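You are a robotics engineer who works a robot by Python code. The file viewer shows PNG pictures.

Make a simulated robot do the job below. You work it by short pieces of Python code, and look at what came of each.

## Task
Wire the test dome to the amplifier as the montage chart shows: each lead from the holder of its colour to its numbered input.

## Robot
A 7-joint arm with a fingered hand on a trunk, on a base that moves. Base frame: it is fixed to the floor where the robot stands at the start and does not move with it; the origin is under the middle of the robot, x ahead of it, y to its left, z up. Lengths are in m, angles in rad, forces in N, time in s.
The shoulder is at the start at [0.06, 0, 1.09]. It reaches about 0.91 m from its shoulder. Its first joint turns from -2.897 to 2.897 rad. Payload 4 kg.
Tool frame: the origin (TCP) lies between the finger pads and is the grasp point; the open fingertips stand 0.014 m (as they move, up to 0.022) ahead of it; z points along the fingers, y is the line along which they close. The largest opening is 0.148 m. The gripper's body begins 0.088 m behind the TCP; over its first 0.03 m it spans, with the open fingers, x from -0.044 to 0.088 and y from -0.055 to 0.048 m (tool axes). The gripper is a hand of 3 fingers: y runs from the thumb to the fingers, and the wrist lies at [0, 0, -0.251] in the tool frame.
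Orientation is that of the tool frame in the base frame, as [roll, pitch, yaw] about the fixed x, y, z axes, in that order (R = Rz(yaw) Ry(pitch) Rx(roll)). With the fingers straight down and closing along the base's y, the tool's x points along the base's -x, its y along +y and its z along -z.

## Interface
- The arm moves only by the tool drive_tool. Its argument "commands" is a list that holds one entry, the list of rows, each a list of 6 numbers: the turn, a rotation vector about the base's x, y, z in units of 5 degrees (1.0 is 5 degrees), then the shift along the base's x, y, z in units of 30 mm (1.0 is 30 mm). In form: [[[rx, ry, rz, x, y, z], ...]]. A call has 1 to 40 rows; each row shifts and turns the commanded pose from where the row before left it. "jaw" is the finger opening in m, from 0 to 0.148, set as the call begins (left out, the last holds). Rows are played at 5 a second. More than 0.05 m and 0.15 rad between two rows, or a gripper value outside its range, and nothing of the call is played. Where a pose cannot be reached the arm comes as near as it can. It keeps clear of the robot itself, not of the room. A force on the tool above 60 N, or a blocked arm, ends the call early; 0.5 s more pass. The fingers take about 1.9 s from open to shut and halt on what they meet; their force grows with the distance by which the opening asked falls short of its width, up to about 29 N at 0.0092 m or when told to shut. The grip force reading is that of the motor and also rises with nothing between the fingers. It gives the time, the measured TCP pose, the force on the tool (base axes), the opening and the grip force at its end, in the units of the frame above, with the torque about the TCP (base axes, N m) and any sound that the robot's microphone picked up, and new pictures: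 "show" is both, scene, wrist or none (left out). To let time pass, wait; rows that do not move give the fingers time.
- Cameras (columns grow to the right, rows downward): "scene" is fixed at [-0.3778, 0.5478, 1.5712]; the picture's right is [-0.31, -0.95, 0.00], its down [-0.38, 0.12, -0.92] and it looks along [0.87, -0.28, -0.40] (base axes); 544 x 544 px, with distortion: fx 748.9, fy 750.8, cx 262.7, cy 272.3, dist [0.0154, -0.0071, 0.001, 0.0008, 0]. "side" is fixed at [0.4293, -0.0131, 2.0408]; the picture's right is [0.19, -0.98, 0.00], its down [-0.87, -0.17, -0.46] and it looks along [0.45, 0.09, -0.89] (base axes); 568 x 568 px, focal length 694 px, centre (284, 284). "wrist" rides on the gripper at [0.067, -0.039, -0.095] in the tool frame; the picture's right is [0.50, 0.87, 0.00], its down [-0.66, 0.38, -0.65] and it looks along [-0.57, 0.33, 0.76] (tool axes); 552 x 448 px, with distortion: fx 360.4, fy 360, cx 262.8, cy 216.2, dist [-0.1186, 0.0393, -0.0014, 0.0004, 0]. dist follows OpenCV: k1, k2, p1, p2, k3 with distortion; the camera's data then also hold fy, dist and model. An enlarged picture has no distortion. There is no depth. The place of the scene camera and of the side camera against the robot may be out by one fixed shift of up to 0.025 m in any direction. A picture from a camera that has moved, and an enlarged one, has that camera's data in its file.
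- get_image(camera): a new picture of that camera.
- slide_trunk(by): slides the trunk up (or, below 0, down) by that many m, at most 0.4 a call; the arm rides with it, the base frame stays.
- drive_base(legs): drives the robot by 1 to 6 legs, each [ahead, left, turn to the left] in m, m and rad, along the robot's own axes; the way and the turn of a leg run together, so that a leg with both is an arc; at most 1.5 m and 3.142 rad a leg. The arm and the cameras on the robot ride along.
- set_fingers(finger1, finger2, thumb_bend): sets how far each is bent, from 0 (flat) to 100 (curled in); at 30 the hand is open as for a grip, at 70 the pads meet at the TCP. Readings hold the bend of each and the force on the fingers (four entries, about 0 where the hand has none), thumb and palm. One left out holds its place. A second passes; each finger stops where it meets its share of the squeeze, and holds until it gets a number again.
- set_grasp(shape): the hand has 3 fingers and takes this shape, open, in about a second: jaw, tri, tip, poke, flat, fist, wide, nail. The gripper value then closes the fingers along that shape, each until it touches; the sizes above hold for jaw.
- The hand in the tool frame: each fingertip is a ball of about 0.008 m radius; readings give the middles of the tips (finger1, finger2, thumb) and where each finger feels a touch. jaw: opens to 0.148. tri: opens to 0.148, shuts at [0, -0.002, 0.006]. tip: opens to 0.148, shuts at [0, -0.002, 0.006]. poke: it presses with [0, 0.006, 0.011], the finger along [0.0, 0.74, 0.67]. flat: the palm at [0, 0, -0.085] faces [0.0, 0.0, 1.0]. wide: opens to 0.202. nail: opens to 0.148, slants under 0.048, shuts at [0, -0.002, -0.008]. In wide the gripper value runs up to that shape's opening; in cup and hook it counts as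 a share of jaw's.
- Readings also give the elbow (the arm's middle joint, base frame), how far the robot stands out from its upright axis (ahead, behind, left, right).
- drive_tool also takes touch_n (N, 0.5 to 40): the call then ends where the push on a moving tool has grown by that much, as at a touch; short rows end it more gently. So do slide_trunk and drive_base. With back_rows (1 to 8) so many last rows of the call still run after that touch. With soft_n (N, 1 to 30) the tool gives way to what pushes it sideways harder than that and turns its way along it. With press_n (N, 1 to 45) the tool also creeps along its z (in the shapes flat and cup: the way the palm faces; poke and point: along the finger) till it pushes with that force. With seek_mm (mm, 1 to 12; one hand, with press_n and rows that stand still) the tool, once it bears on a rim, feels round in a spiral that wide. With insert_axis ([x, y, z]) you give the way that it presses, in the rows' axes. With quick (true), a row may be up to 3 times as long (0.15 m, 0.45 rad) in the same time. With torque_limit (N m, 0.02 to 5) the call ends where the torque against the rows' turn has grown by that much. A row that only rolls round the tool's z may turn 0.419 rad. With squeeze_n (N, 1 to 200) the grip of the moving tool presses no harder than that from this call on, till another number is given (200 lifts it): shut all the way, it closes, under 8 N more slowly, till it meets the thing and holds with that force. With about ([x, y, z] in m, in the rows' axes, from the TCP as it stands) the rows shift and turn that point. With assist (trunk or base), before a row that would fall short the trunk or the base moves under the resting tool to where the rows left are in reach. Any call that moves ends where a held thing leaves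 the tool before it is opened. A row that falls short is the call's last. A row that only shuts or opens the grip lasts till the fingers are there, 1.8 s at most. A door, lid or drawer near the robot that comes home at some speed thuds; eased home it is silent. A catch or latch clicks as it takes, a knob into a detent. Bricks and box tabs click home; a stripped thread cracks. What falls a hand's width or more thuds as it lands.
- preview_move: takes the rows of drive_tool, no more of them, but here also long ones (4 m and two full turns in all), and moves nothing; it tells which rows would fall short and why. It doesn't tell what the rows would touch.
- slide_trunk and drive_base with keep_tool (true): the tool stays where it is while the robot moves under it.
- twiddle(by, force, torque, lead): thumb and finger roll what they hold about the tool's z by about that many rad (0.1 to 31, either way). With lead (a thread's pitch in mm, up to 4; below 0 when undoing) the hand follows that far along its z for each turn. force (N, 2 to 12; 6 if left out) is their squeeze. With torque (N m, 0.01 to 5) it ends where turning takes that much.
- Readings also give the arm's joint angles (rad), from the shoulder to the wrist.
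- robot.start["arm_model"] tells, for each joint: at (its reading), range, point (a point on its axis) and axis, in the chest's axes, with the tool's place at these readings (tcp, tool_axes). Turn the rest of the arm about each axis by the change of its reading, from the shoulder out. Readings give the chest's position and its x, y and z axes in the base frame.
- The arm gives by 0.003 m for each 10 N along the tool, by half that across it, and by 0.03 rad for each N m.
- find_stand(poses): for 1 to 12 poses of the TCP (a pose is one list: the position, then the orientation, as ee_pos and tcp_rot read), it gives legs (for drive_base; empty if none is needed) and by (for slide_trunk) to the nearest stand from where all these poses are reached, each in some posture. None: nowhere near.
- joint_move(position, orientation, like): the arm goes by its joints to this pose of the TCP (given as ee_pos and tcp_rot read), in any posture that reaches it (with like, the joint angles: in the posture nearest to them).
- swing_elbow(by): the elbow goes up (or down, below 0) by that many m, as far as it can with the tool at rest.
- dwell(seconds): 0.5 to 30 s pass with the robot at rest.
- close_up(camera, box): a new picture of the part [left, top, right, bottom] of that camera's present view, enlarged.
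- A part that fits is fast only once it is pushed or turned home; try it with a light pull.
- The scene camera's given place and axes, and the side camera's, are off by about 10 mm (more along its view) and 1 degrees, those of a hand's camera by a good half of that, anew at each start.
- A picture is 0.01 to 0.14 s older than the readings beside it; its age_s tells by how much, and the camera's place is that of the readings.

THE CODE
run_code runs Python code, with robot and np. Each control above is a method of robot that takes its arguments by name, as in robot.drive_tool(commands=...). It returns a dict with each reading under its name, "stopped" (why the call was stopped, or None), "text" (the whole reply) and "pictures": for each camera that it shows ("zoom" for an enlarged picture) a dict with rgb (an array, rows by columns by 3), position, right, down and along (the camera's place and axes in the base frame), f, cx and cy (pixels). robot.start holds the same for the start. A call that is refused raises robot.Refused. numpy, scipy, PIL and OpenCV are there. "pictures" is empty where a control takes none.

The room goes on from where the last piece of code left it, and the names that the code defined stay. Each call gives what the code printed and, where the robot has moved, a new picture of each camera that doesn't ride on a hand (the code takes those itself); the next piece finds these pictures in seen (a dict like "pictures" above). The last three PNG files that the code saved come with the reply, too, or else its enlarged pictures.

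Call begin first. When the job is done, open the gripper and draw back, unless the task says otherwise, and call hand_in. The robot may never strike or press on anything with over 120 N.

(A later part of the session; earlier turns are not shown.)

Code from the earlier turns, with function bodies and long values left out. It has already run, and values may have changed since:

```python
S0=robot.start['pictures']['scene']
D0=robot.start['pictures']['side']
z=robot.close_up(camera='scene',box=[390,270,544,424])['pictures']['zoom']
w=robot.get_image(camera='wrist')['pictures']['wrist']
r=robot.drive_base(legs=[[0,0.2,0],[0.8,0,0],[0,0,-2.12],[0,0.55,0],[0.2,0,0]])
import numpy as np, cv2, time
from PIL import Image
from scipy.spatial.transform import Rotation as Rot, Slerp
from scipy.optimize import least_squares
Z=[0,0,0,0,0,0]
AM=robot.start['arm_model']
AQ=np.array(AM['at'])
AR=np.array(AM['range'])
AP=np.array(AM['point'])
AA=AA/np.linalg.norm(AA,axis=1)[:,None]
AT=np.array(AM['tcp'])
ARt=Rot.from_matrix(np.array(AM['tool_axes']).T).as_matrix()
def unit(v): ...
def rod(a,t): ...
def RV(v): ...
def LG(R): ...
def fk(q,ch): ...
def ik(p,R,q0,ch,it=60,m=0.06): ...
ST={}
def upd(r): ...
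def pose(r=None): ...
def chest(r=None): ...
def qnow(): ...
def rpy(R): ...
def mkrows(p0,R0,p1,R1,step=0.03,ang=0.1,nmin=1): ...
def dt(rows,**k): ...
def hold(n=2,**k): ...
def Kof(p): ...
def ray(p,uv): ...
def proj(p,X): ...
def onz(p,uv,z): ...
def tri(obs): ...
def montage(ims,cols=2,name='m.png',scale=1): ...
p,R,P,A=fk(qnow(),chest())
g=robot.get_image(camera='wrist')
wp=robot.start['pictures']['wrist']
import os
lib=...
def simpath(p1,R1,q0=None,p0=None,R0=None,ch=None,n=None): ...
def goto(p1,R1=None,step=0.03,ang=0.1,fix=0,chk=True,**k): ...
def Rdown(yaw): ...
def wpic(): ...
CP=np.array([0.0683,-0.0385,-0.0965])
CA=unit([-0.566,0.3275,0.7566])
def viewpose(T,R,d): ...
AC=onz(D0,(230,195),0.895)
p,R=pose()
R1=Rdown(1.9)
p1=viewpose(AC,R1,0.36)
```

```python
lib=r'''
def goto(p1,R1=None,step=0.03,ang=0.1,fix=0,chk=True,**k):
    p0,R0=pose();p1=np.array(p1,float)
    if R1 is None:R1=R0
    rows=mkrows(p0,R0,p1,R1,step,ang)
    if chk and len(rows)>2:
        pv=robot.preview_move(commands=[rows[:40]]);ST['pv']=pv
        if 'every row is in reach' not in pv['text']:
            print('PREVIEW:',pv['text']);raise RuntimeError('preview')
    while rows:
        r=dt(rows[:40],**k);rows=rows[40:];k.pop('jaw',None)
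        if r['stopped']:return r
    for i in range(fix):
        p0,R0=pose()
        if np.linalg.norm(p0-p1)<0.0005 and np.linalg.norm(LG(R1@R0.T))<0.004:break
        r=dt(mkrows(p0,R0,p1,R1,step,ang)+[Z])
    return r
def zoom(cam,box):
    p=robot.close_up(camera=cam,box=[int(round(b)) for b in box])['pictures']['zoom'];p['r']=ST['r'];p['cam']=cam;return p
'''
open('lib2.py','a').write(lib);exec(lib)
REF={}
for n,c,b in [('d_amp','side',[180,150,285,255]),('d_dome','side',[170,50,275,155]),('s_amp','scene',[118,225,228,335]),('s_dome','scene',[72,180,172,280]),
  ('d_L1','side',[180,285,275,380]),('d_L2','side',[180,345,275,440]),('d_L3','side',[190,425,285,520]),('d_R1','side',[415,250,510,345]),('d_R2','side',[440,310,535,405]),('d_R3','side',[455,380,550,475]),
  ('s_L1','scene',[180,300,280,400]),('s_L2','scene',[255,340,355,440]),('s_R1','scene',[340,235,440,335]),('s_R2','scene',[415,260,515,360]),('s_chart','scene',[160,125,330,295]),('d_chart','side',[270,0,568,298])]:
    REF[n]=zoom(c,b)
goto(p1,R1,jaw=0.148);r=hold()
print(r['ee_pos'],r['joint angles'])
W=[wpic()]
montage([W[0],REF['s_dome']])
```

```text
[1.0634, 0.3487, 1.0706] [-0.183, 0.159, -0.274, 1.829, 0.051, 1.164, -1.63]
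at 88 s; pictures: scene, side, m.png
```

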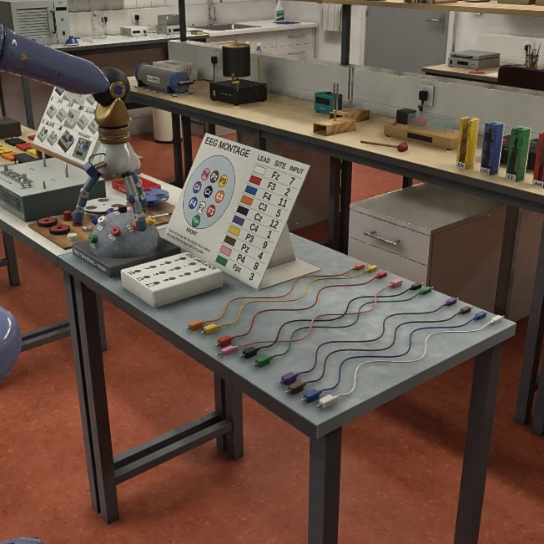

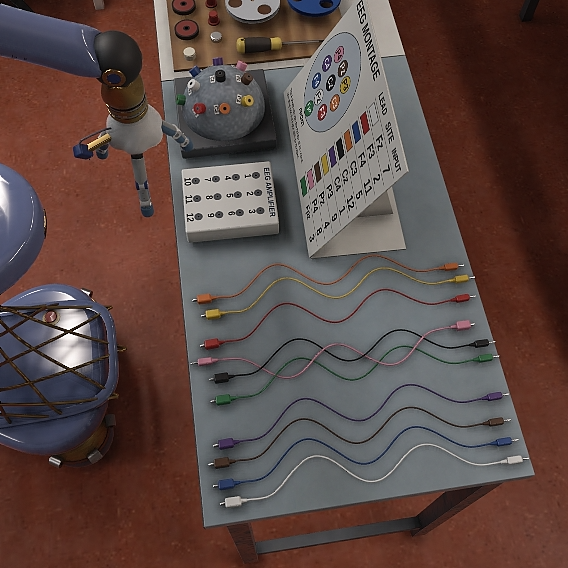

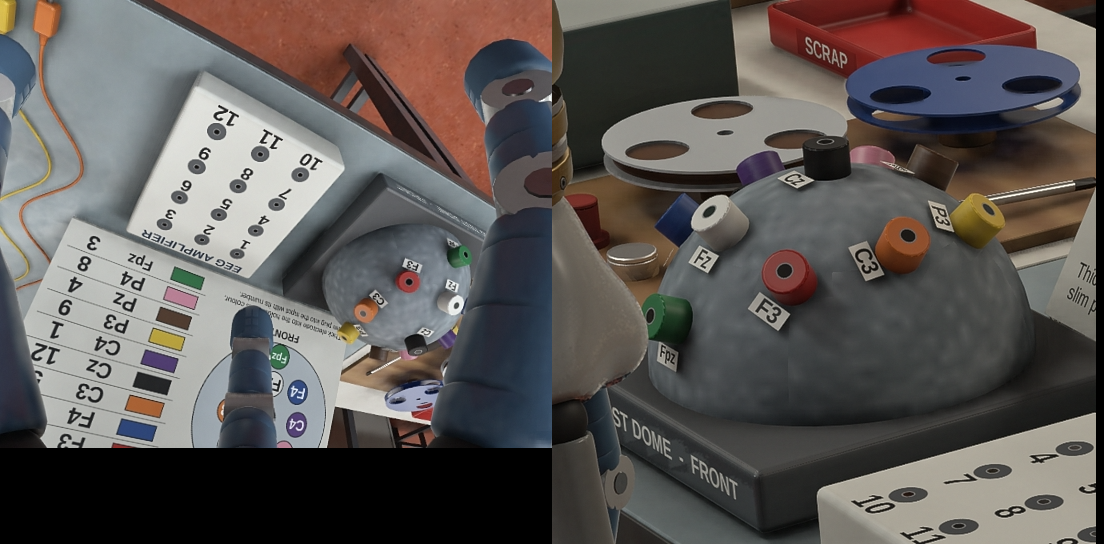

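```python
lib=r'''
FD=[np.array([np.cos(a),np.sin(a),0]) for a in np.radians([30,150,270])];EZ=np.array([0,0,1.])
def fingerpts(rt):
    # joints (r,z) of one finger for tip radius rt
    t=np.clip((rt-0.016)/(0.082-0.016),-0.2,1)
    return np.array([[rt,0.006],[rt+0.013*(1-t)-0.002*t,-0.005-0.006*t],[0.046+0.021*t,-0.034-0.006*t],[0.037,-0.085]])
def handspheres(rt=0.02):
    S=[]
    for d,r_ in zip(FD,np.ones(3)*rt):
        J=fingerpts(r_)
        for a,b,n in [(0,1,2),(1,2,4),(2,3,6)]:
            for s in np.arange(n)/n:
                j=J[a]*(1-s)+J[b]*s;S.append([*(d*j[0]+EZ*j[1]),0.0095 if a else 0.0085])
        S.append([*(d*0.03+EZ*-0.098),0.017])
    S+=[[0,0,-0.12,0.043],[0,0,-0.15,0.036],[0,0,-0.18,0.036],[0,0,-0.21,0.042],[0,0,-0.251,0.052],[0.072,-0.042,-0.104,0.022],[0.05,-0.03,-0.115,0.015]]
    return np.array(S)
def bodyspheres(q,ch,rt=0.02):
    p,R,P,A=fk(q,ch);H=handspheres(rt);S=[np.c_[H[:,:3]@R.T+p,H[:,3]]]
    for a,b,r_ in [(P[5],P[3],0.055),(P[3],P[1],0.07)]:
        s=np.linspace(0.1,1,8)[:,None];S.append(np.c_[a*(1-s)+b*s,np.ones(8)*r_])
    return np.vstack(S)
def dbox(S,c,Rb,h):
    d=np.abs((S[:,:3]-c)@Rb)-h
    return np.linalg.norm(np.maximum(d,0),axis=1)+np.minimum(d.max(1),0)-S[:,3]
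def clear(S,names=None):
    return {n:float(dbox(S,*b).min()) if len(b)==3 else float((np.linalg.norm(S[:,:3]-b[0],axis=1)-b[1]-S[:,3]).min()) for n,b in OBS.items() if names is None or n in names}
def pathclear(qs,ch=None,rt=0.02):
    ch=ch or chest();m={}
    for q in qs:
        for n,v in clear(bodyspheres(q,ch,rt)).items():m[n]=round(min(m.get(n,9),v),3)
    return m
'''
open('lib3.py','w').write(lib);exec(lib)
U=unit([np.cos(0.35),np.sin(0.35),0]);N=np.cross(EZ,U);RT=np.c_[U,N,EZ]
cb=onz(D0,(309,258),0.86);ct=np.array([1.151,-0.066,1.116]);print(cb,RT.T@(ct-cb))
up=unit((ct-cb)-U*(U@(ct-cb)))
OBS={'table':(np.array([0.567,0.149,0.84])+U*1.0-N*0.28,RT,np.array([1.0,0.28,0.02])),
 'amp':(AC-EZ*0.018,RT,np.array([0.06,0.09,0.02])),
 'dome':(np.array([1.42,0.33,0.88]),0.105),
 'chart':((cb+ct)/2+U*0.21,np.c_[U,np.cross(up,U),up],np.array([0.22,0.01,0.16]))}
def Rcam(along,roll):
    # tool rotation with camera axis along 'along'
    R0=Rdown(roll);a=R0@CA;v=np.cross(a,along);s=np.linalg.norm(v)
    return RV(v/max(s,1e-9)*np.arctan2(s,a@along))@R0
VP=[]
q=qnow()
for yaw,al,d in [(1.9,[0,0,-1],0.26),(2.7,[0.1,-0.5,-1],0.27),(3.5,[0.5,0.1,-1],0.27),(4.2,[0.6,0.4,-1],0.3),(3.2,[0.8,-0.3,-1],0.3),(2.4,[0.3,-1,-1],0.28),(1.2,[-0.2,-0.6,-1],0.28),(0.4,[-0.3,-0.1,-1],0.28),(1.5,[0.3,-0.3,-1],0.23)]:
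    al=unit(al);R1=Rcam(al,yaw);p1=viewpose(AC,R1,d)
    qs,e=simpath(p1,R1,q);q=qs[-1];VP.append((p1,R1))
    print(p1,R1[:,2],q.round(2),round(e,4),pathclear(qs,rt=0.082))
```

```text
[1.0904 0.0662 0.86  ] [ 0.0116 -0.145   0.256 ]
[1.1787 0.2451 1.0307] [-0.4929  0.4297 -0.7566] [-0.36  1.03 -0.51  0.68  0.11  1.95 -1.56] 0.0603 {'table': 0.114, 'amp': 0.077, 'dome': 0.137, 'chart': 0.131}
[1.1653 0.3077 1.0247] [-0.5797 -0.2966 -0.7589] [-0.89  0.66 -0.66  1.56 -0.33  1.22 -1.53] 0.0001 {'table': 0.112, 'amp': 0.075, 'dome': 0.107, 'chart': 0.138}
[1.1154 0.2271 1.0236] [-0.0706 -0.3794 -0.9225] [-0.34  0.38 -0.34  1.76 -0.15  0.7  -2.78] 0.0 {'table': 0.112, 'amp': 0.075, 'dome': 0.11, 'chart': 0.131}
[1.0971 0.1826 1.0364] [ 0.3245 -0.3508 -0.8784] [ 1.1   0.93  1.46  1.7  -1.02  0.91 -2.94] 0.0002 {'table': 0.129, 'amp': 0.092, 'dome': 0.168, 'chart': 0.117}
[1.0725 0.281  1.0272] [-0.0388 -0.4547 -0.8898] [ 1.07  0.36  1.28  2.09 -0.97  0.75 -1.66] 0.0 {'table': 0.129, 'amp': 0.105, 'dome': 0.187, 'chart': 0.124}
[1.1462 0.3514 1.0013] [-0.3849 -0.359  -0.8503] [ 0.32  0.5   0.95  1.94 -1.    1.28 -0.46] 0.0 {'table': 0.109, 'amp': 0.085, 'dome': 0.129, 'chart': 0.199}
[1.2071 0.3255 1.0249] [-0.1992  0.1799 -0.9633] [ 0.24  0.78  0.85  1.27 -0.54  1.6  -0.07] 0.0 {'table': 0.11, 'amp': 0.088, 'dome': 0.085, 'chart': 0.166}
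[1.2283 0.2616 1.0426] [ 0.1843  0.4162 -0.8904] [ 0.23  1.03  0.78  0.73 -0.23  1.78  0.39] 0.0 {'table': 0.134, 'amp': 0.097, 'dome': 0.079, 'chart': 0.146}
[1.1505 0.2752 0.9908] [-0.0692  0.3297 -0.9415] [ 0.43  0.97  0.95  1.13 -0.56  1.66 -0.8 ] 0.0 {'table': 0.091, 'amp': 0.054, 'dome': 0.098, 'chart': 0.115}
at 88 s; pictures: none, as the robot has not moved
```

```python
r=upd(robot.drive_base(legs=[[0.12,0.05,0]]));print(r['robot x, y, heading'],r['stands out'],r['stopped'],r['ee_pos'])
def zoomat(cam,pic,X,half):
    c=proj(pic,X)[0];H,Wd=pic['rgb'].shape[:2]
    hx=half;hy=half*H/Wd
    x=np.clip(c[0],hx,Wd-hx);y=np.clip(c[1],hy,H-hy)
    return zoom(cam,[x-hx,y-hy,x+hx,y+hy])
CAL=[]
for p1,R1 in VP[:3]+VP[4:]:
    qs,e=simpath(p1,R1);c=pathclear(qs,rt=0.082)
    if e>0.002 or min(c.values())<0.04: print('skip',e,c);continue
    try: goto(p1,R1)
    except RuntimeError: continue
    r=hold();w=wpic();z=zoomat('wrist',w,AC,150);CAL.append((w,z))
    p,R=pose();print(p-p1,LG(R@R1.T),R.T@(w['position']-p),r['joint angles'],r['chest position'])
montage([c[1] for c in CAL],4,scale=0.55)
```

```text
[1.0093, 0.6867, -1.196] [0.542, 0.349, 0.328, 0.298] None [1.1543, 0.2543, 1.072]
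[ 0.0009 -0.     -0.0012] [-0.0024  0.0038 -0.0068] [ 0.068  -0.0405 -0.097 ] [-0.271, 0.747, -0.246, 1.246, -0.124, 1.817, -1.477] [1.0108, 0.6879, 1.0907]
[-0.0004 -0.0012 -0.0008] [ 0.0079 -0.0007  0.0064] [ 0.0676 -0.0393 -0.0951] [-0.639, 0.236, -0.197, 2.091, -0.668, 1.185, -1.176] [1.0108, 0.6879, 1.0907]
[-0.0004  0.0007  0.0018] [-0.0023 -0.0024 -0.0077] [ 0.0671 -0.0415 -0.0958] [-0.288, 0.031, -0.351, 2.201, -0.325, 0.581, -2.74] [1.0108, 0.688, 1.0907]
[-0.0006 -0.0024 -0.0007] [-0.0013  0.0072  0.0072] [ 0.0675 -0.0385 -0.0956] [-0.192, -0.209, -0.321, 2.459, -0.485, 0.471, -2.211] [1.0107, 0.688, 1.0907]
[-0.0007  0.0016  0.0015] [-0.0021 -0.0047 -0.0022] [ 0.0664 -0.0381 -0.0961] [-0.197, -0.009, 0.267, 2.396, -0.703, 0.939, -0.614] [1.0108, 0.688, 1.0907]
[-0.0004 -0.0005 -0.002 ] [-0.0008 -0.0007 -0.0002] [ 0.0691 -0.0386 -0.098 ] [-0.063, 0.267, 0.159, 1.862, -0.108, 1.281, -0.396] [1.0108, 0.6879, 1.0907]
[0.0009 0.0006 0.0004] [ 0.0027 -0.0015 -0.0033] [ 0.0687 -0.0399 -0.0968] [0.07, 0.485, 0.007, 1.525, 0.307, 1.503, -0.047] [1.0108, 0.6879, 1.0908]
[-0.0008 -0.0002 -0.0004] [-0.0011 -0.0024  0.004 ] [ 0.0684 -0.0391 -0.0967] [0.225, 0.431, 0.188, 1.752, -0.033, 1.306, -1.239] [1.0108, 0.6879, 1.0908]
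at 112 s; pictures: scene, side, m.png
```

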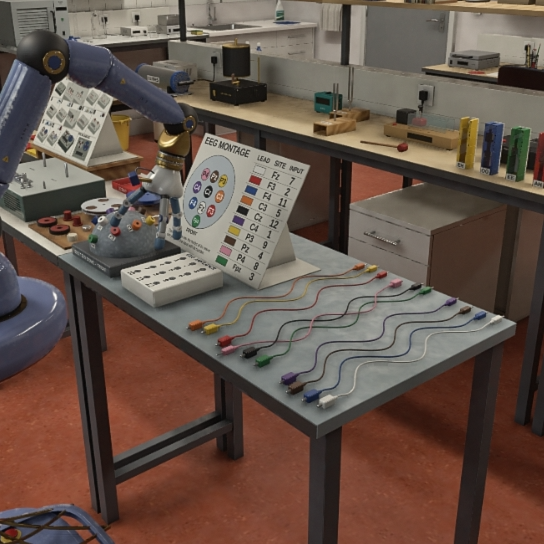

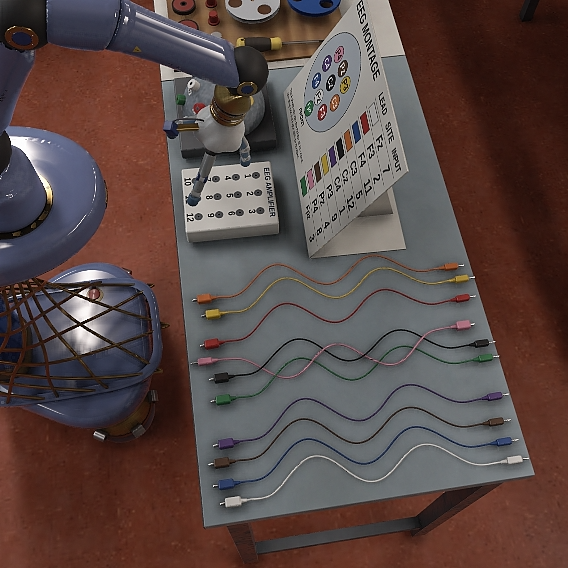

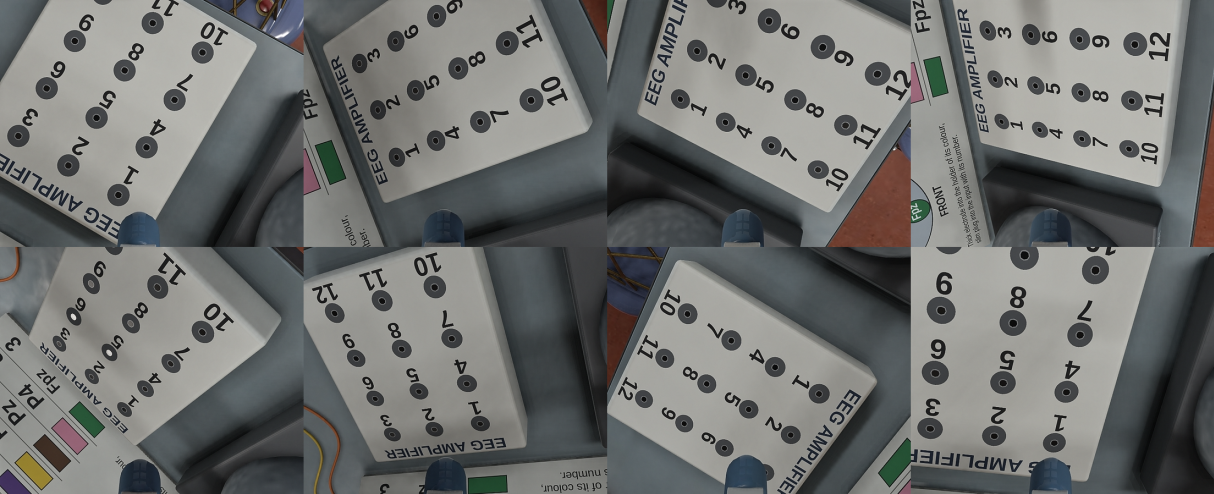

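```python
lib=r'''
def discs(im,amin=60):
    g=cv2.cvtColor(im,cv2.COLOR_RGB2GRAY).astype(np.float32);s=3
    g=cv2.resize(cv2.GaussianBlur(g,(0,0),0.6),None,fx=s,fy=s,interpolation=cv2.INTER_CUBIC)
    bg=cv2.morphologyEx(g,cv2.MORPH_CLOSE,np.ones((65*s,65*s),np.uint8))
    m=(g<0.7*bg).astype(np.uint8);out=[]
    for c in cv2.findContours(m,cv2.RETR_LIST,cv2.CHAIN_APPROX_NONE)[0]:
        a=cv2.contourArea(c)
        if a<amin*s*s or len(c)<20:continue
        (x,y),(A,B),t=cv2.fitEllipse(c)
        if min(A,B)/max(A,B)<0.35:continue
        P=(c[:,0]-[x,y])@np.array([[np.cos(np.radians(t)),-np.sin(np.radians(t))],[np.sin(np.radians(t)),np.cos(np.radians(t))]])
        e=np.sqrt((P[:,0]/A*2)**2+(P[:,1]/B*2)**2)-1
        if e.std()<0.022: out.append([(x+0.5)/s-0.5,(y+0.5)/s-0.5,max(A,B)/s])
    return np.array(out)
'''
open('lib3.py','a').write(lib);exec(lib)
px={12:(217,131),11:(260,153),10:(300,174),9:(197,166),8:(238,186),7:(276,204),6:(180,197),5:(219,214),4:(256,230),3:(165,224),2:(202,239),1:(238,254)}
def assign(pic,G,tol):
    d=discs(pic['rgb']);uv=proj(pic,G);res={}
    if len(d)==0:return res
    dist=(G-pic['position'])@pic['along']
    for i in range(12):
        ex=0.015*pic['f']/dist[i]
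        dd=d[(d[:,2]>0.7*ex)&(d[:,2]<1.4*ex)]
        if len(dd)==0:continue
        e=np.linalg.norm(dd[:,:2]-uv[i],axis=1);j=e.argmin()
        if e[j]<tol*pic['f']/dist[i]:res[i]=dd[j]
    return res
best=None
for zz in [0.88,0.89,0.90,0.91,0.92,0.93]:
    G=np.array([onz(W[0],px[i+1],zz) for i in range(12)])
    n=[len(assign(c[1],G,0.009)) for c in CAL];print(zz,G.mean(0),n)
```

```text
0.88 [1.1538 0.2251 0.88  ] [0, 11, 9, 12, 8, 0, 0, 5]
0.89 [1.1486 0.2312 0.89  ] [11, 11, 11, 12, 11, 12, 0, 10]
0.9 [1.1435 0.2373 0.9   ] [11, 11, 0, 12, 11, 12, 9, 10]
0.91 [1.1383 0.2433 0.91  ] [0, 0, 0, 12, 11, 0, 0, 10]
0.92 [1.1332 0.2494 0.92  ] [0, 0, 0, 3, 0, 0, 0, 4]
0.93 [1.128  0.2555 0.93  ] [0, 0, 9, 0, 0, 8, 0, 0]
at 112 s; pictures: none, as the robot has not moved
```

```python
G=np.array([onz(W[0],px[i+1],0.897) for i in range(12)])
obs=[assign(c[1],G,0.013) for c in CAL];print([len(o) for o in obs])
def camR(p): return Rot.from_matrix(np.c_[p['right'],p['down'],p['along']]).as_matrix()
def setcam(p,pos,R):
    o=dict(p);o['position']=pos;o['right'],o['down'],o['along']=R[:,0],R[:,1],R[:,2];return o
def grid(g):
    u=np.array([np.cos(g[3]),np.sin(g[3]),0]);n=np.cross(EZ,u)
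    return np.array([g[:3]+u*g[4]*(1-i%3)+n*g[5]*(i//3-1.5) for i in range(12)])
# PnP per view with free pose, then compare to both reported poses
CR0=np.mean([pose(c[0]['r'])[1].T@camR(c[0]) for c in CAL],0);CR0=Rot.from_matrix(CR0).as_matrix()
CP0=np.mean([pose(c[0]['r'])[1].T@(c[0]['position']-pose(c[0]['r'])[0]) for c in CAL],0);print(CP0,CR0)
def basepose(z,mode):
    if mode=='cam':return np.array(z['position']),camR(z)
    if mode=='ee':p,R=pose(z['r'])
    if mode=='fk':p,R=fk(np.array(z['r']['joint angles']),chest(z['r']))[:2]
    return p+R@CP0,R@CR0
for mode in ['cam','ee','fk']:
    def res(x):
        Gx=grid(x[6:12]);o=[]
        for k,(c,ob) in enumerate(zip(CAL,obs)):
            p,R=basepose(c[1],mode);d=x[12+6*k:18+6*k]
            cam=setcam(c[1],p+R@x[:3]+d[:3],RV(d[3:])@R@RV(x[3:6]))
            ids=list(ob);o+=list(((proj(cam,Gx[ids])-np.array([ob[i][:2] for i in ids]))/0.3).ravel())
            o+=list(d[:3]/0.001)+list(d[3:]/0.002)
        return np.array(o)
    s=least_squares(res,np.r_[np.zeros(6),G.mean(0),0.35,0.036,0.036,np.zeros(6*len(CAL))],loss='soft_l1')
    print(mode,s.cost,s.x[:12]);print(s.x[12:].reshape(-1,6)*1000)
    globals()['sol_'+mode]=s
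```

```text
[11, 11, 11, 12, 11, 12, 11, 10]
[ 0.0678 -0.0394 -0.0964] [[ 0.5003 -0.6553 -0.566 ]
 [ 0.8659  0.3786  0.327 ]
 [-0.     -0.6537  0.7568]]
cam 14.963201156391442 [ 0.0034  0.0041  0.0049  0.0065  0.0091 -0.0087  1.152   0.2372  0.8961  0.3226  0.0416  0.0396]
[[-0.1521 -0.0151 -0.4318  0.143   0.547   0.3965]
 [ 0.5042 -0.1152  1.0094 -0.1333 -0.4151  0.3138]
 [-0.0119  0.8657 -0.2629  1.2096  0.3862  0.3886]
 [-0.1162 -0.1705  0.4826  0.2706  0.8051 -1.3719]
 [-0.8544 -0.0621  0.1192 -0.855   0.1738  0.1921]
 [ 0.0316 -0.0482 -0.3744  0.2652  0.3672  0.1298]
 [ 0.6563 -0.2535 -0.537  -0.3471 -0.3416 -0.0487]
 [-0.1037 -0.001   0.2159 -0.4937  0.0853 -0.2456]]
ee 15.916067476799343 [ 0.0033  0.0031  0.0019  0.0061  0.0093 -0.0099  1.1506  0.2376  0.8955  0.3238  0.0421  0.0401]
[[-0.5578 -0.5592 -0.1544 -0.2828  0.8151  0.6144]
 [-0.2629 -0.1251 -0.2424  0.2017  0.596   0.9482]
 [ 0.1112 -0.2573 -0.3879 -0.3305  0.4992  1.2123]
 [ 0.0467  1.1032  0.0768  0.901  -0.4257  0.4655]
 [ 0.0387 -0.5749 -0.3464 -0.0829  0.1667 -0.9832]
 [ 1.1398  0.276   0.8393 -0.1271 -1.2615 -0.5209]
 [-0.2374  0.1827  0.143   0.4036  0.9831  0.5862]
 [ 0.0248  0.1757  0.2214  0.238  -0.5    -2.5009]]
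fk 13.177791839173576 [ 0.0032  0.0032  0.0036  0.0057  0.0099 -0.0095  1.1521  0.2383  0.8959  0.3238  0.042   0.04  ]
[[-0.3942 -0.0898  0.0174 -0.1021  0.9561 -0.8707]
 [ 0.0265  0.0266  0.0264 -0.0077  0.2082  0.2271]
 [ 0.0772 -0.0287  0.2245  0.1138  0.2072  0.1432]
 [ 0.0805  0.155   0.192   0.452  -0.1273 -0.0019]
 [ 0.1471  0.0184 -0.4186  0.4355  0.3922  1.6376]
 [-0.151  -0.0294 -0.0314 -0.2674  0.1666 -1.1365]
 [ 0.1537 -0.1049 -0.0137 -0.279   0.0836 -0.5948]
 [ 0.0349  0.0538 -0.0202 -0.4434  0.3456  1.0977]]
at 112 s; pictures: none, as the robot has not moved
```

```python
x=sol_fk.x
CPc=CP0+CR0@x[:3];CRc=CR0@RV(x[3:6]);GP=x[6:12].copy();SOCK=grid(GP);print(CPc,SOCK)
lib=r'''
def tool(r=None):
    r=r or ST['r'];return fk(np.array(r['joint angles'],float),chest(r))[:2]
def camR(p): return Rot.from_matrix(np.c_[p['right'],p['down'],p['along']]).as_matrix()
def setcam(p,pos,R):
    o=dict(p);o['position']=pos;o['right'],o['down'],o['along']=R[:,0],R[:,1],R[:,2];return o
FIX={}
def cal(p,cam=None):
    cam=cam or p.get('cam','wrist')
    if cam=='wrist':
        t,R=tool(p['r']);return setcam(p,t+R@CPc,R@CRc)
    return setcam(p,*FIX[cam]) if cam in FIX else p
def zoomat(cam,pic,X,half):
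    c=proj(pic,X)[0];H,Wd=pic['rgb'].shape[:2]
    hx=half;hy=half*H/Wd
    x=np.clip(c[0],hx,Wd-hx);y=np.clip(c[1],hy,H-hy)
    return zoom(cam,[x-hx,y-hy,x+hx,y+hy])
def viewpose(T,R,d): return T-R@CRc[:,2]*d-R@CPc
def Rcam(along,roll):
    R0=Rdown(roll);a=R0@CRc[:,2];v=np.cross(a,along);s=np.linalg.norm(v)
    return RV(v/max(s,1e-9)*np.arctan2(s,a@along))@R0
'''
open('lib3.py','a').write(lib);exec(lib)
print(np.array([pose(c[0]['r'])[0]-tool(c[0]['r'])[0] for c in CAL]))
U=unit([np.cos(GP[3]),np.sin(GP[3]),0]);N=np.cross(EZ,U);RT=np.c_[U,N,EZ];AC=GP[:3].copy()
w0=cal(W[0]);print(onz(w0,(415,345),0.975))
DC=np.array([1.37,0.315,0.94])
OBS['dome']=(np.array([1.37,0.315,0.88]),0.105);OBS['amp']=(AC-EZ*0.018,RT,np.array([0.07,0.095,0.02]))
OBS['chart']=(OBS['chart'][0]-U*0.03,)+OBS['chart'][1:]
q=qnow();VP=[]
for yaw,al,d in [(2.6,[0.8,-0.1,-1],0.28),(2.2,[0.3,-0.5,-1],0.27),(1.8,[0.3,-1.1,-1],0.27),(1.0,[-0.4,-0.8,-1],0.28),(1.2,[-0.3,-0.2,-1],0.27),(2.6,[0.1,0.1,-1],0.27)]:
    al=unit(al);R1=Rcam(al,yaw);p1=viewpose(DC,R1,d)
    qs,e=simpath(p1,R1,q);q=qs[-1];VP.append((p1,R1))
    print(p1,R1[:,2],q.round(2),round(e,4),pathclear(qs,rt=0.082))
```

```text
[ 0.0653 -0.0343 -0.0957] [[1.211  0.1948 0.8959]
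 [1.1711 0.1814 0.8959]
 [1.1313 0.168  0.8959]
 [1.1983 0.2327 0.8959]
 [1.1584 0.2193 0.8959]
 [1.1186 0.206  0.8959]
 [1.1855 0.2706 0.8959]
 [1.1457 0.2573 0.8959]
 [1.1058 0.2439 0.8959]
 [1.1728 0.3086 0.8959]
 [1.133  0.2952 0.8959]
 [1.0931 0.2818 0.8959]]
[[-0.0009 -0.0002 -0.0013]
 [-0.0008 -0.001  -0.001 ]
 [-0.0009 -0.0003 -0.0006]
 [-0.0006 -0.0019 -0.0009]
 [-0.0008 -0.0008 -0.001 ]
 [-0.0029 -0.0016 -0.0022]
 [-0.0013 -0.0011 -0.0015]
 [-0.0008 -0.0011 -0.0017]]
[1.3783 0.2995 0.975 ]
[1.2657 0.3233 1.0605] [-0.0333 -0.0572 -0.9978] [ 0.09  0.12  0.44  1.92 -0.13  1.09 -1.78] 0.0 {'table': 0.103, 'amp': 0.065, 'dome': 0.049, 'chart': 0.126}
[1.3241 0.3786 1.0674] [-0.3299 -0.0769 -0.9409] [-0.25  0.32  0.47  1.7  -0.37  1.44 -0.8 ] 0.0 {'table': 0.175, 'amp': 0.158, 'dome': 0.051, 'chart': 0.198}
[1.3339 0.4245 1.0352] [-0.1768 -0.2258 -0.958 ] [-0.36  0.16  0.46  1.99 -0.39  1.12 -0.17] 0.0 {'table': 0.144, 'amp': 0.168, 'dome': 0.049, 'chart': 0.201}
[1.4138 0.4157 1.0558] [-0.2086  0.0499 -0.9767] [-0.44  0.46  0.38  1.5  -0.2   1.43  0.41] 0.0 {'table': 0.146, 'amp': 0.178, 'dome': 0.05, 'chart': 0.204}
[1.4077 0.349  1.0806] [-0.2658  0.4945 -0.8275] [-0.28  0.82  0.38  0.93  0.    1.95  0.02] 0.0085 {'table': 0.165, 'amp': 0.211, 'dome': 0.045, 'chart': 0.154}
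[1.3492 0.2959 1.0869] [-0.5704  0.0567 -0.8194] [-0.78  0.77 -0.47  1.02 -0.08  1.87 -1.95] 0.0336 {'table': 0.156, 'amp': 0.205, 'dome': 0.037, 'chart': 0.144}
at 112 s; pictures: none, as the robot has not moved
```

```python
goto(pose()[0]+[0,0,0.09])
r=upd(robot.drive_base(legs=[[0,0.12,0]]));print(r['robot x, y, heading'],r['stopped'],r['ee_pos'])
DV=[]
for p1,R1 in VP:
    p1=p1+[0,0,0.005]
    qs,e=simpath(p1,R1);c=pathclear(qs,rt=0.082)
    if e>0.002 or min(c.values())<0.03: print('skip',e,c);continue
    try: goto(p1,R1)
    except RuntimeError: continue
    r=hold();w=cal(wpic());z=cal(zoomat('wrist',w,DC+[0,0,-0.005],135));DV.append((w,z))
montage([c[1] for c in DV],3)
```

```text
[1.1204, 0.7326, -1.198] None [1.2651, 0.3178, 1.0804]
skip 0.008506896431998695 {'table': 0.165, 'amp': 0.212, 'dome': 0.051, 'chart': 0.14}
at 127 s; pictures: scene, side, m.png
```

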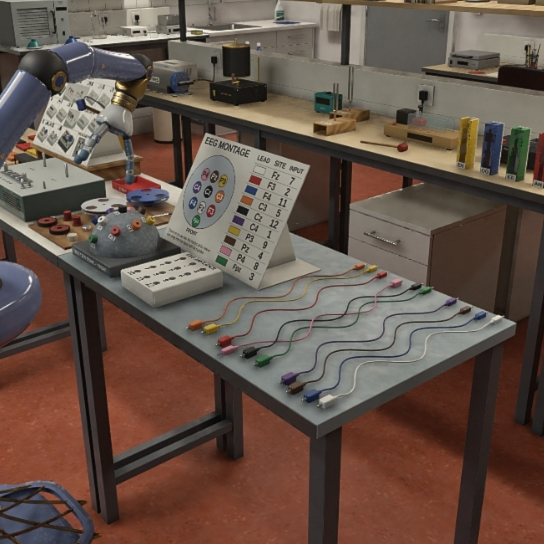

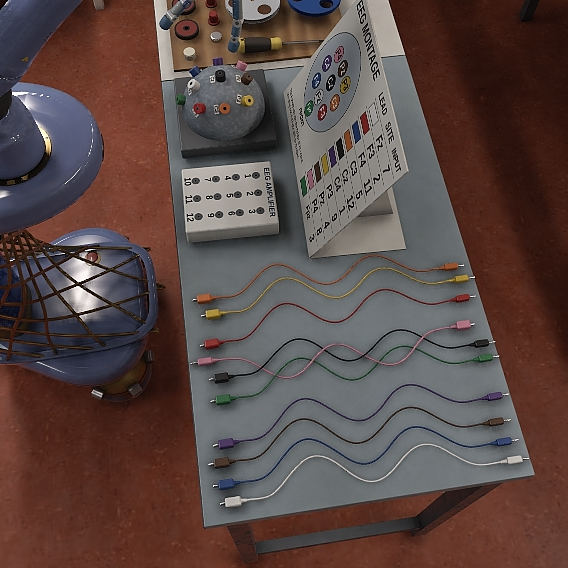

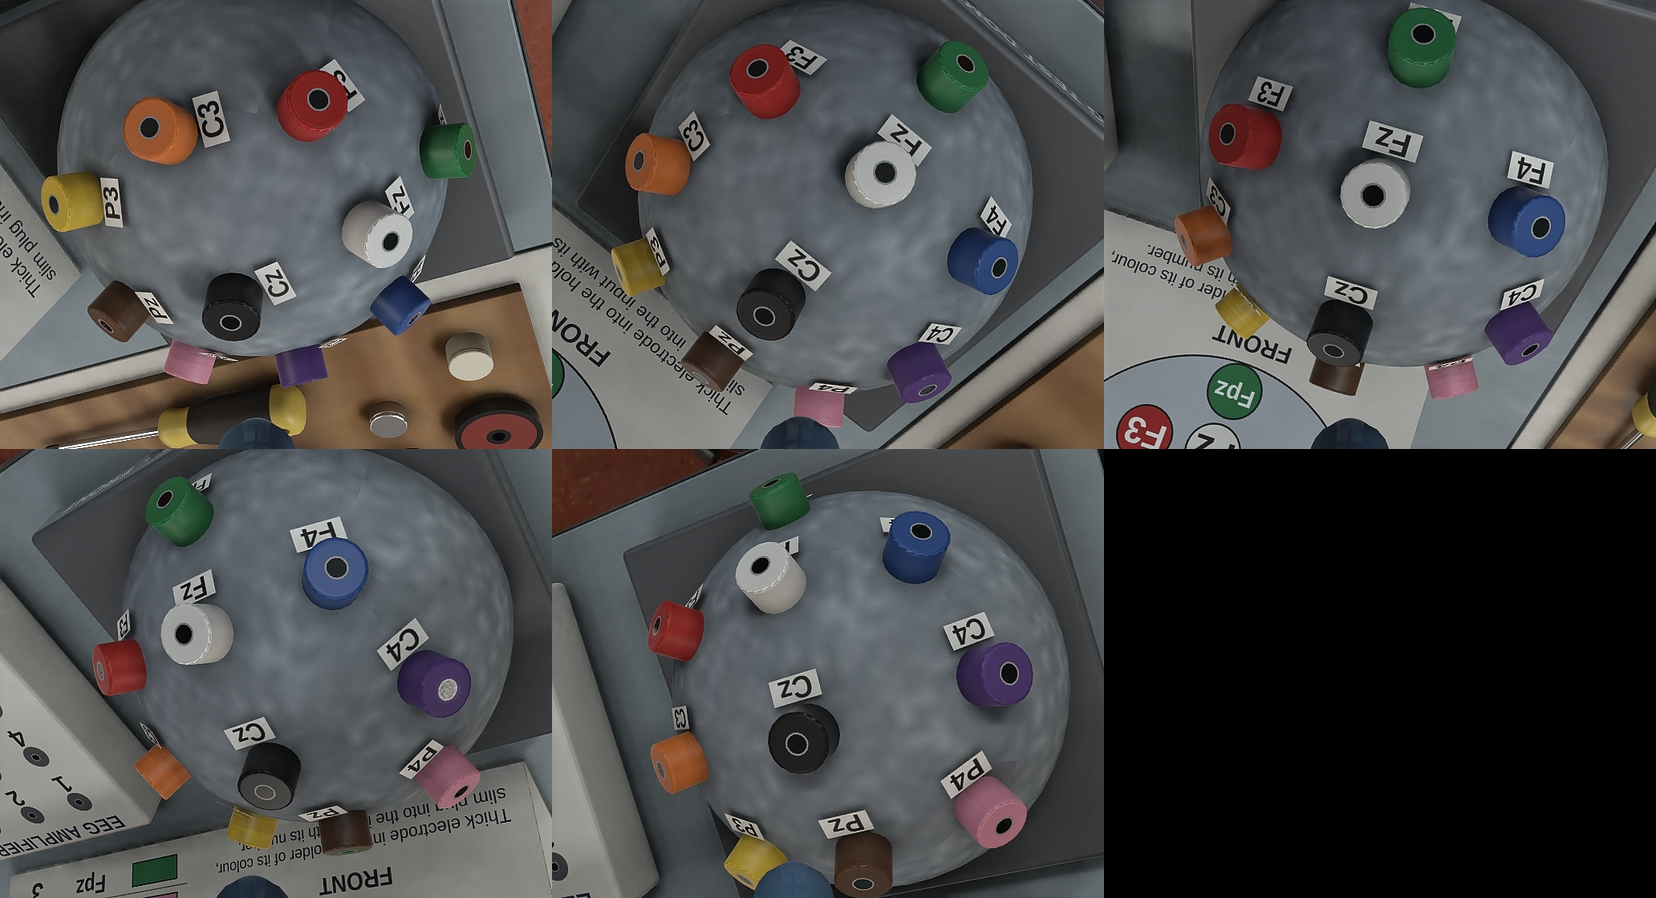

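```python
HO=[dict(orange=(149,127),red=(318,99),green=(468,149),yellow=(53,204),white=(390,241),black=(230,322),brown=(106,325),blue=(412,319)),
dict(red=(205.5,68),green=(413,63),orange=(87,161),white=(332.5,173),blue=(447,268),black=(211.5,316),purple=(376,389)),
dict(green=(319,33),red=(123,133),white=(269,195),blue=(437,228),black=(228,351),purple=(426,349),orange=(82,243)),
dict(green=(164,50),blue=(336,118),white=(184,185),purple=(448,240),black=(264,343),pink=(461,342),red=(99,222)),
dict(white=(208,116),blue=(370,83),purple=(457,224),black=(244,295),pink=(452,377),brown=(311,435),green=(220,35),red=(104,176))]
COL=['orange','yellow','red','pink','black','green','purple','brown','blue','white']
HOLE={}
for c in COL:
    ob=[(DV[k][1],h[c]) for k,h in enumerate(HO) if c in h]
    if len(ob)>1:
        X,e=tri(ob);HOLE[c]=X;print(c,X,RT.T@(X-AC),e)
montage([REF['d_dome'],REF['s_dome'],REF['s_amp']],3)
```

```text
orange [1.3104 0.2774 0.9597] [ 0.1626 -0.0133  0.0638] [0.0004, 0.0001, 0.0004]
red [1.305  0.3328 0.9522] [0.1751 0.041  0.0563] [0.0001, 0.0004, 0.0003, 0.0002, 0.0003]
pink [1.4403 0.269  0.9537] [ 0.283  -0.0626  0.0578] [0.0001, 0.0001]
black [1.374  0.3008 0.986 ] [ 0.2303 -0.0114  0.0901] [0.0004, 0.0003, 0.0005, 0.0004, 0.0004]
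green [1.3419 0.3884 0.925 ] [0.2277 0.0819 0.0292] [0.0007, 0.0003, 0.0003, 0.0004, 0.0008]
purple [1.4386 0.3243 0.9591] [ 0.299  -0.0096  0.0632] [0.0003, 0.0003, 0.0003, 0.0002]
brown [1.3941 0.2472 0.9682] [ 0.2323 -0.0686  0.0723] [0.0007, 0.0007]
blue [1.4063 0.3697 0.9518] [0.2829 0.0437 0.056 ] [0.0001, 0.0003, 0.0002, 0.0007, 0.0005]
white [1.3535 0.3572 0.9663] [0.2288 0.0486 0.0704] [0.0004, 0.0004, 0.0003, 0.0002, 0.0002]
at 127 s; pictures: m.png
```

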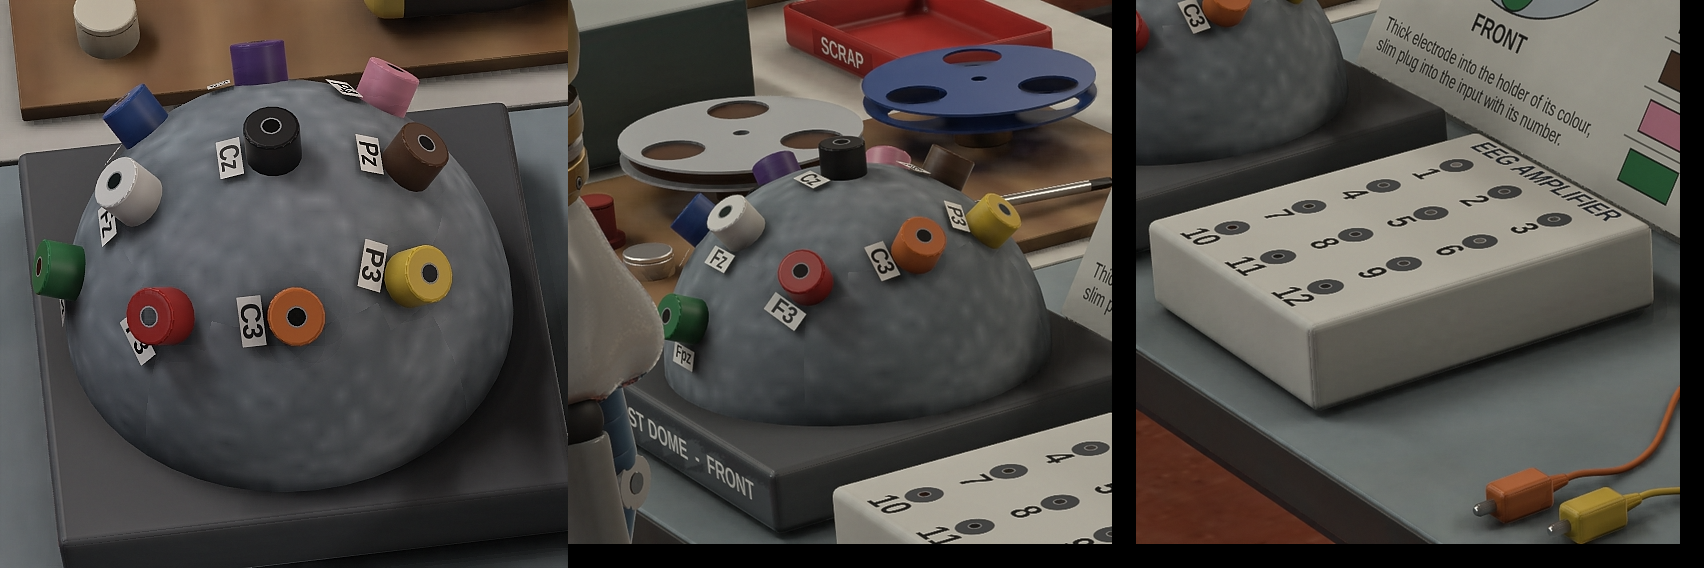

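```python
FO={'side':[],'scene':[]}
for c,uv in dict(white=(114,181),black=(271,126),brown=(425,142),yellow=(429,273),orange=(296,316),red=(148,317),green=(39,266)).items():
    if c in HOLE:FO['side'].append((REF['d_dome'],uv,HOLE[c]))
for c,uv in dict(white=(155,212),black=(274,142),orange=(356,236),red=(232,271),green=(98,317)).items():
    FO['scene'].append((REF['s_dome'],uv,HOLE[c]))
def fitfix(cam,p0):
    def res(x):
        pos=p0['position']+x[:3];R=camR(p0)@RV(x[3:])
        o=[(proj(setcam(p,pos,R),X)[0]-uv) for p,uv,X in FO[cam]]
        return np.r_[np.ravel(o),x[:3]/0.02,x[3:]/0.02]
    s=least_squares(res,np.zeros(6),loss='soft_l1');x=s.x
    FIX[cam]=(p0['position']+x[:3],camR(p0)@RV(x[3:]));print(cam,x,np.abs(s.fun[:-6]).max(),s.fun[:-6].std())
fitfix('side',D0);fitfix('scene',S0)
o=assign(cal(REF['d_amp']),SOCK,0.015);print(len(o))
FO['side']+=[(REF['d_amp'],v[:2],SOCK[i]) for i,v in o.items()]
for i,uv in {1:(320,165),2:(368,191),3:(417,220),4:(246,185),5:(294,213),6:(343,241),7:(173,206),8:(219,234),9:(267,263),10:(96,228),11:(142,257),12:(189,286)}.items():FO['scene'].append((REF['s_amp'],uv,SOCK[i-1]))
fitfix('side',D0);fitfix('scene',S0)
HOLE['yellow'],e=tri([(DV[0][1],(53,204)),(cal(REF['d_dome']),(429,273)),(cal(REF['s_dome']),(434,212))]);print(e)
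HOLE['brown'],e=tri([(DV[0][1],(106,325)),(cal(REF['d_dome']),(425,142)),(DV[4][1],(311,435))]);print(e)
Hs=np.array([HOLE[c] for c in COL])
s=least_squares(lambda x:np.linalg.norm(Hs-x[:3],axis=1)-x[3],[1.37,0.3,0.88,0.1]);print(s.x,s.fun)
DCEN=s.x[:3];HAX={c:unit(HOLE[c]-DCEN) for c in COL}
def circ(c,a,r,n=40):
    e1=unit(np.cross(a,[0.3,0.5,0.1]));e2=np.cross(a,e1);t=np.linspace(0,2*np.pi,n)[:,None];return c+r*(np.cos(t)*e1+np.sin(t)*e2)
def poly(im,p,X,col=(0,255,255),sc=1):
    uv=(proj(p,X)+0.5)*sc-0.5
    cv2.polylines(im,[np.round(uv*16).astype(np.int32)],False,col,1,cv2.LINE_AA,4)
ims=[]
for p in [DV[1][1],DV[4][1],cal(REF['d_dome'])]:
    im=p['rgb'].copy()
    for c in COL:
        poly(im,p,circ(HOLE[c],HAX[c],0.0095));poly(im,p,circ(HOLE[c]-HAX[c]*0.014,HAX[c],0.0095),(255,0,255))
    ims.append(im)
montage(ims,3)
for c in COL:print(c,RT.T@HAX[c],np.degrees(np.arccos(HAX[c][2])))
```

```text
side [-0.0004  0.0002  0.0051 -0.0186  0.004  -0.0103] 0.9427184909088169 0.3627748874406492
scene [-0.0026 -0.0071 -0.0099 -0.0001  0.0175  0.0146] 1.92337703568478 0.6455096812552851
12
side [ 0.0022  0.0036  0.0007 -0.0182  0.0052 -0.0097] 1.7557697323242678 0.6566088063532085
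scene [-0.0057  0.0034 -0.0147  0.0029  0.0224  0.0185] 2.117687996750192 0.6810712524771145
[0.0006, 0.0002, 0.0006]
[0.0005, 0.0003, 0.0008]
[1.3739 0.3015 0.8853 0.1007] [ 0.     -0.0004  0.0003 -0.      0.      0.0001  0.      0.0004 -0.0001 -0.0003]
orange [-0.6737 -0.0266  0.7386] 42.391294708294716
yellow [-0.4898 -0.5287  0.6933] 46.10892195173444
red [-0.5477  0.5111  0.6624] 48.51494357608424
pink [ 0.5225 -0.5158  0.6789] 47.24028081298404
black [-0.0018 -0.0068  1.    ] 0.4051271242826265
green [-0.0269  0.9186  0.3942] 66.78339227303164
purple [0.6805 0.0102 0.7327] 42.8864901927865
brown [ 0.0178 -0.5694  0.8219] 34.72623520887097
blue [0.521  0.5398 0.6611] 48.613246750251896
white [-0.0166  0.5904  0.8069] 36.2015277697392
at 127 s; pictures: m.png
```

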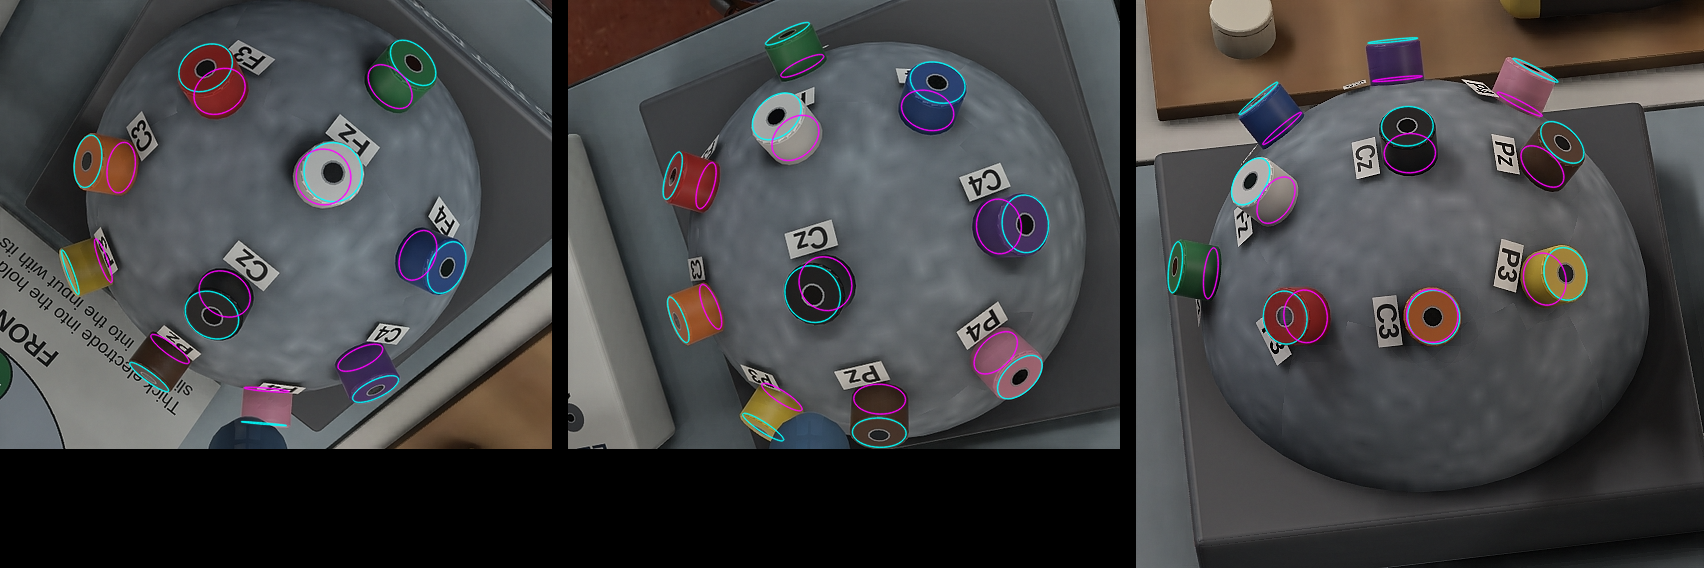

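```python
def T(X): return RT.T@(np.array(X)-[AC[0],AC[1],0])
def Wd(s,t,z): return RT@np.array([s,t,z])+[AC[0],AC[1],0]
Sc=cal(S0,'scene');Dc=cal(D0,'side')
for n,u,v in [('corner near left',(317,426),(204,527)),('near right',(515,323),(535,476)),('white thick',(327,401),(233,502)),('orange thick',(196,325),(204,299)),('orange slim',(358,267),(451,267)),('white slim',(497,319),(514,460)),('chart top near',(306,165),(409,171)),('chart bot near',(258,289),(309,258)),('chart foot',(320,269),(406,249))]:
    X,e=tri([(Sc,u),(Dc,v)]);print(n,T(X),e)
for uv in [(162,81),(404,55),(284,91)]:print(T(onz(Dc,uv,0.86)))
print(T(onz(Sc,(207,133),1.11)),T(DCEN),T(chest()[0]))
montage([REF['d_R1'],REF['s_R1'],REF['s_L1']],3)
```

```text
corner near left [-0.6051  0.0956  0.8488] [0.0001, 0.0001]
near right [-0.59   -0.4638  0.8495] [0.0029, 0.0029]
white thick [-0.5732  0.0447  0.8593] [0.0003, 0.0003]
orange thick [-0.2007  0.0641  0.8592] [0.0006, 0.0006]
orange slim [-0.1856 -0.413   0.8543] [0.002, 0.002]
white slim [-0.5631 -0.4345  0.8574] [0.0001, 0.0001]
chart top near [-0.1283 -0.2952  1.1129] [0.0043, 0.0043]
chart bot near [-0.1364 -0.1442  0.8566] [0.0006, 0.0006]
chart foot [-0.1359 -0.3348  0.8536] [0.0017, 0.0017]
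[0.3413 0.1173 0.86  ]
[ 0.3544 -0.4309  0.86  ]
[ 0.2815 -0.1472  0.86  ]
[ 0.2968 -0.3105  1.11  ] [ 0.2304 -0.0107  0.8853] [0.1282 0.4763 1.0904]
at 127 s; pictures: m.png
```

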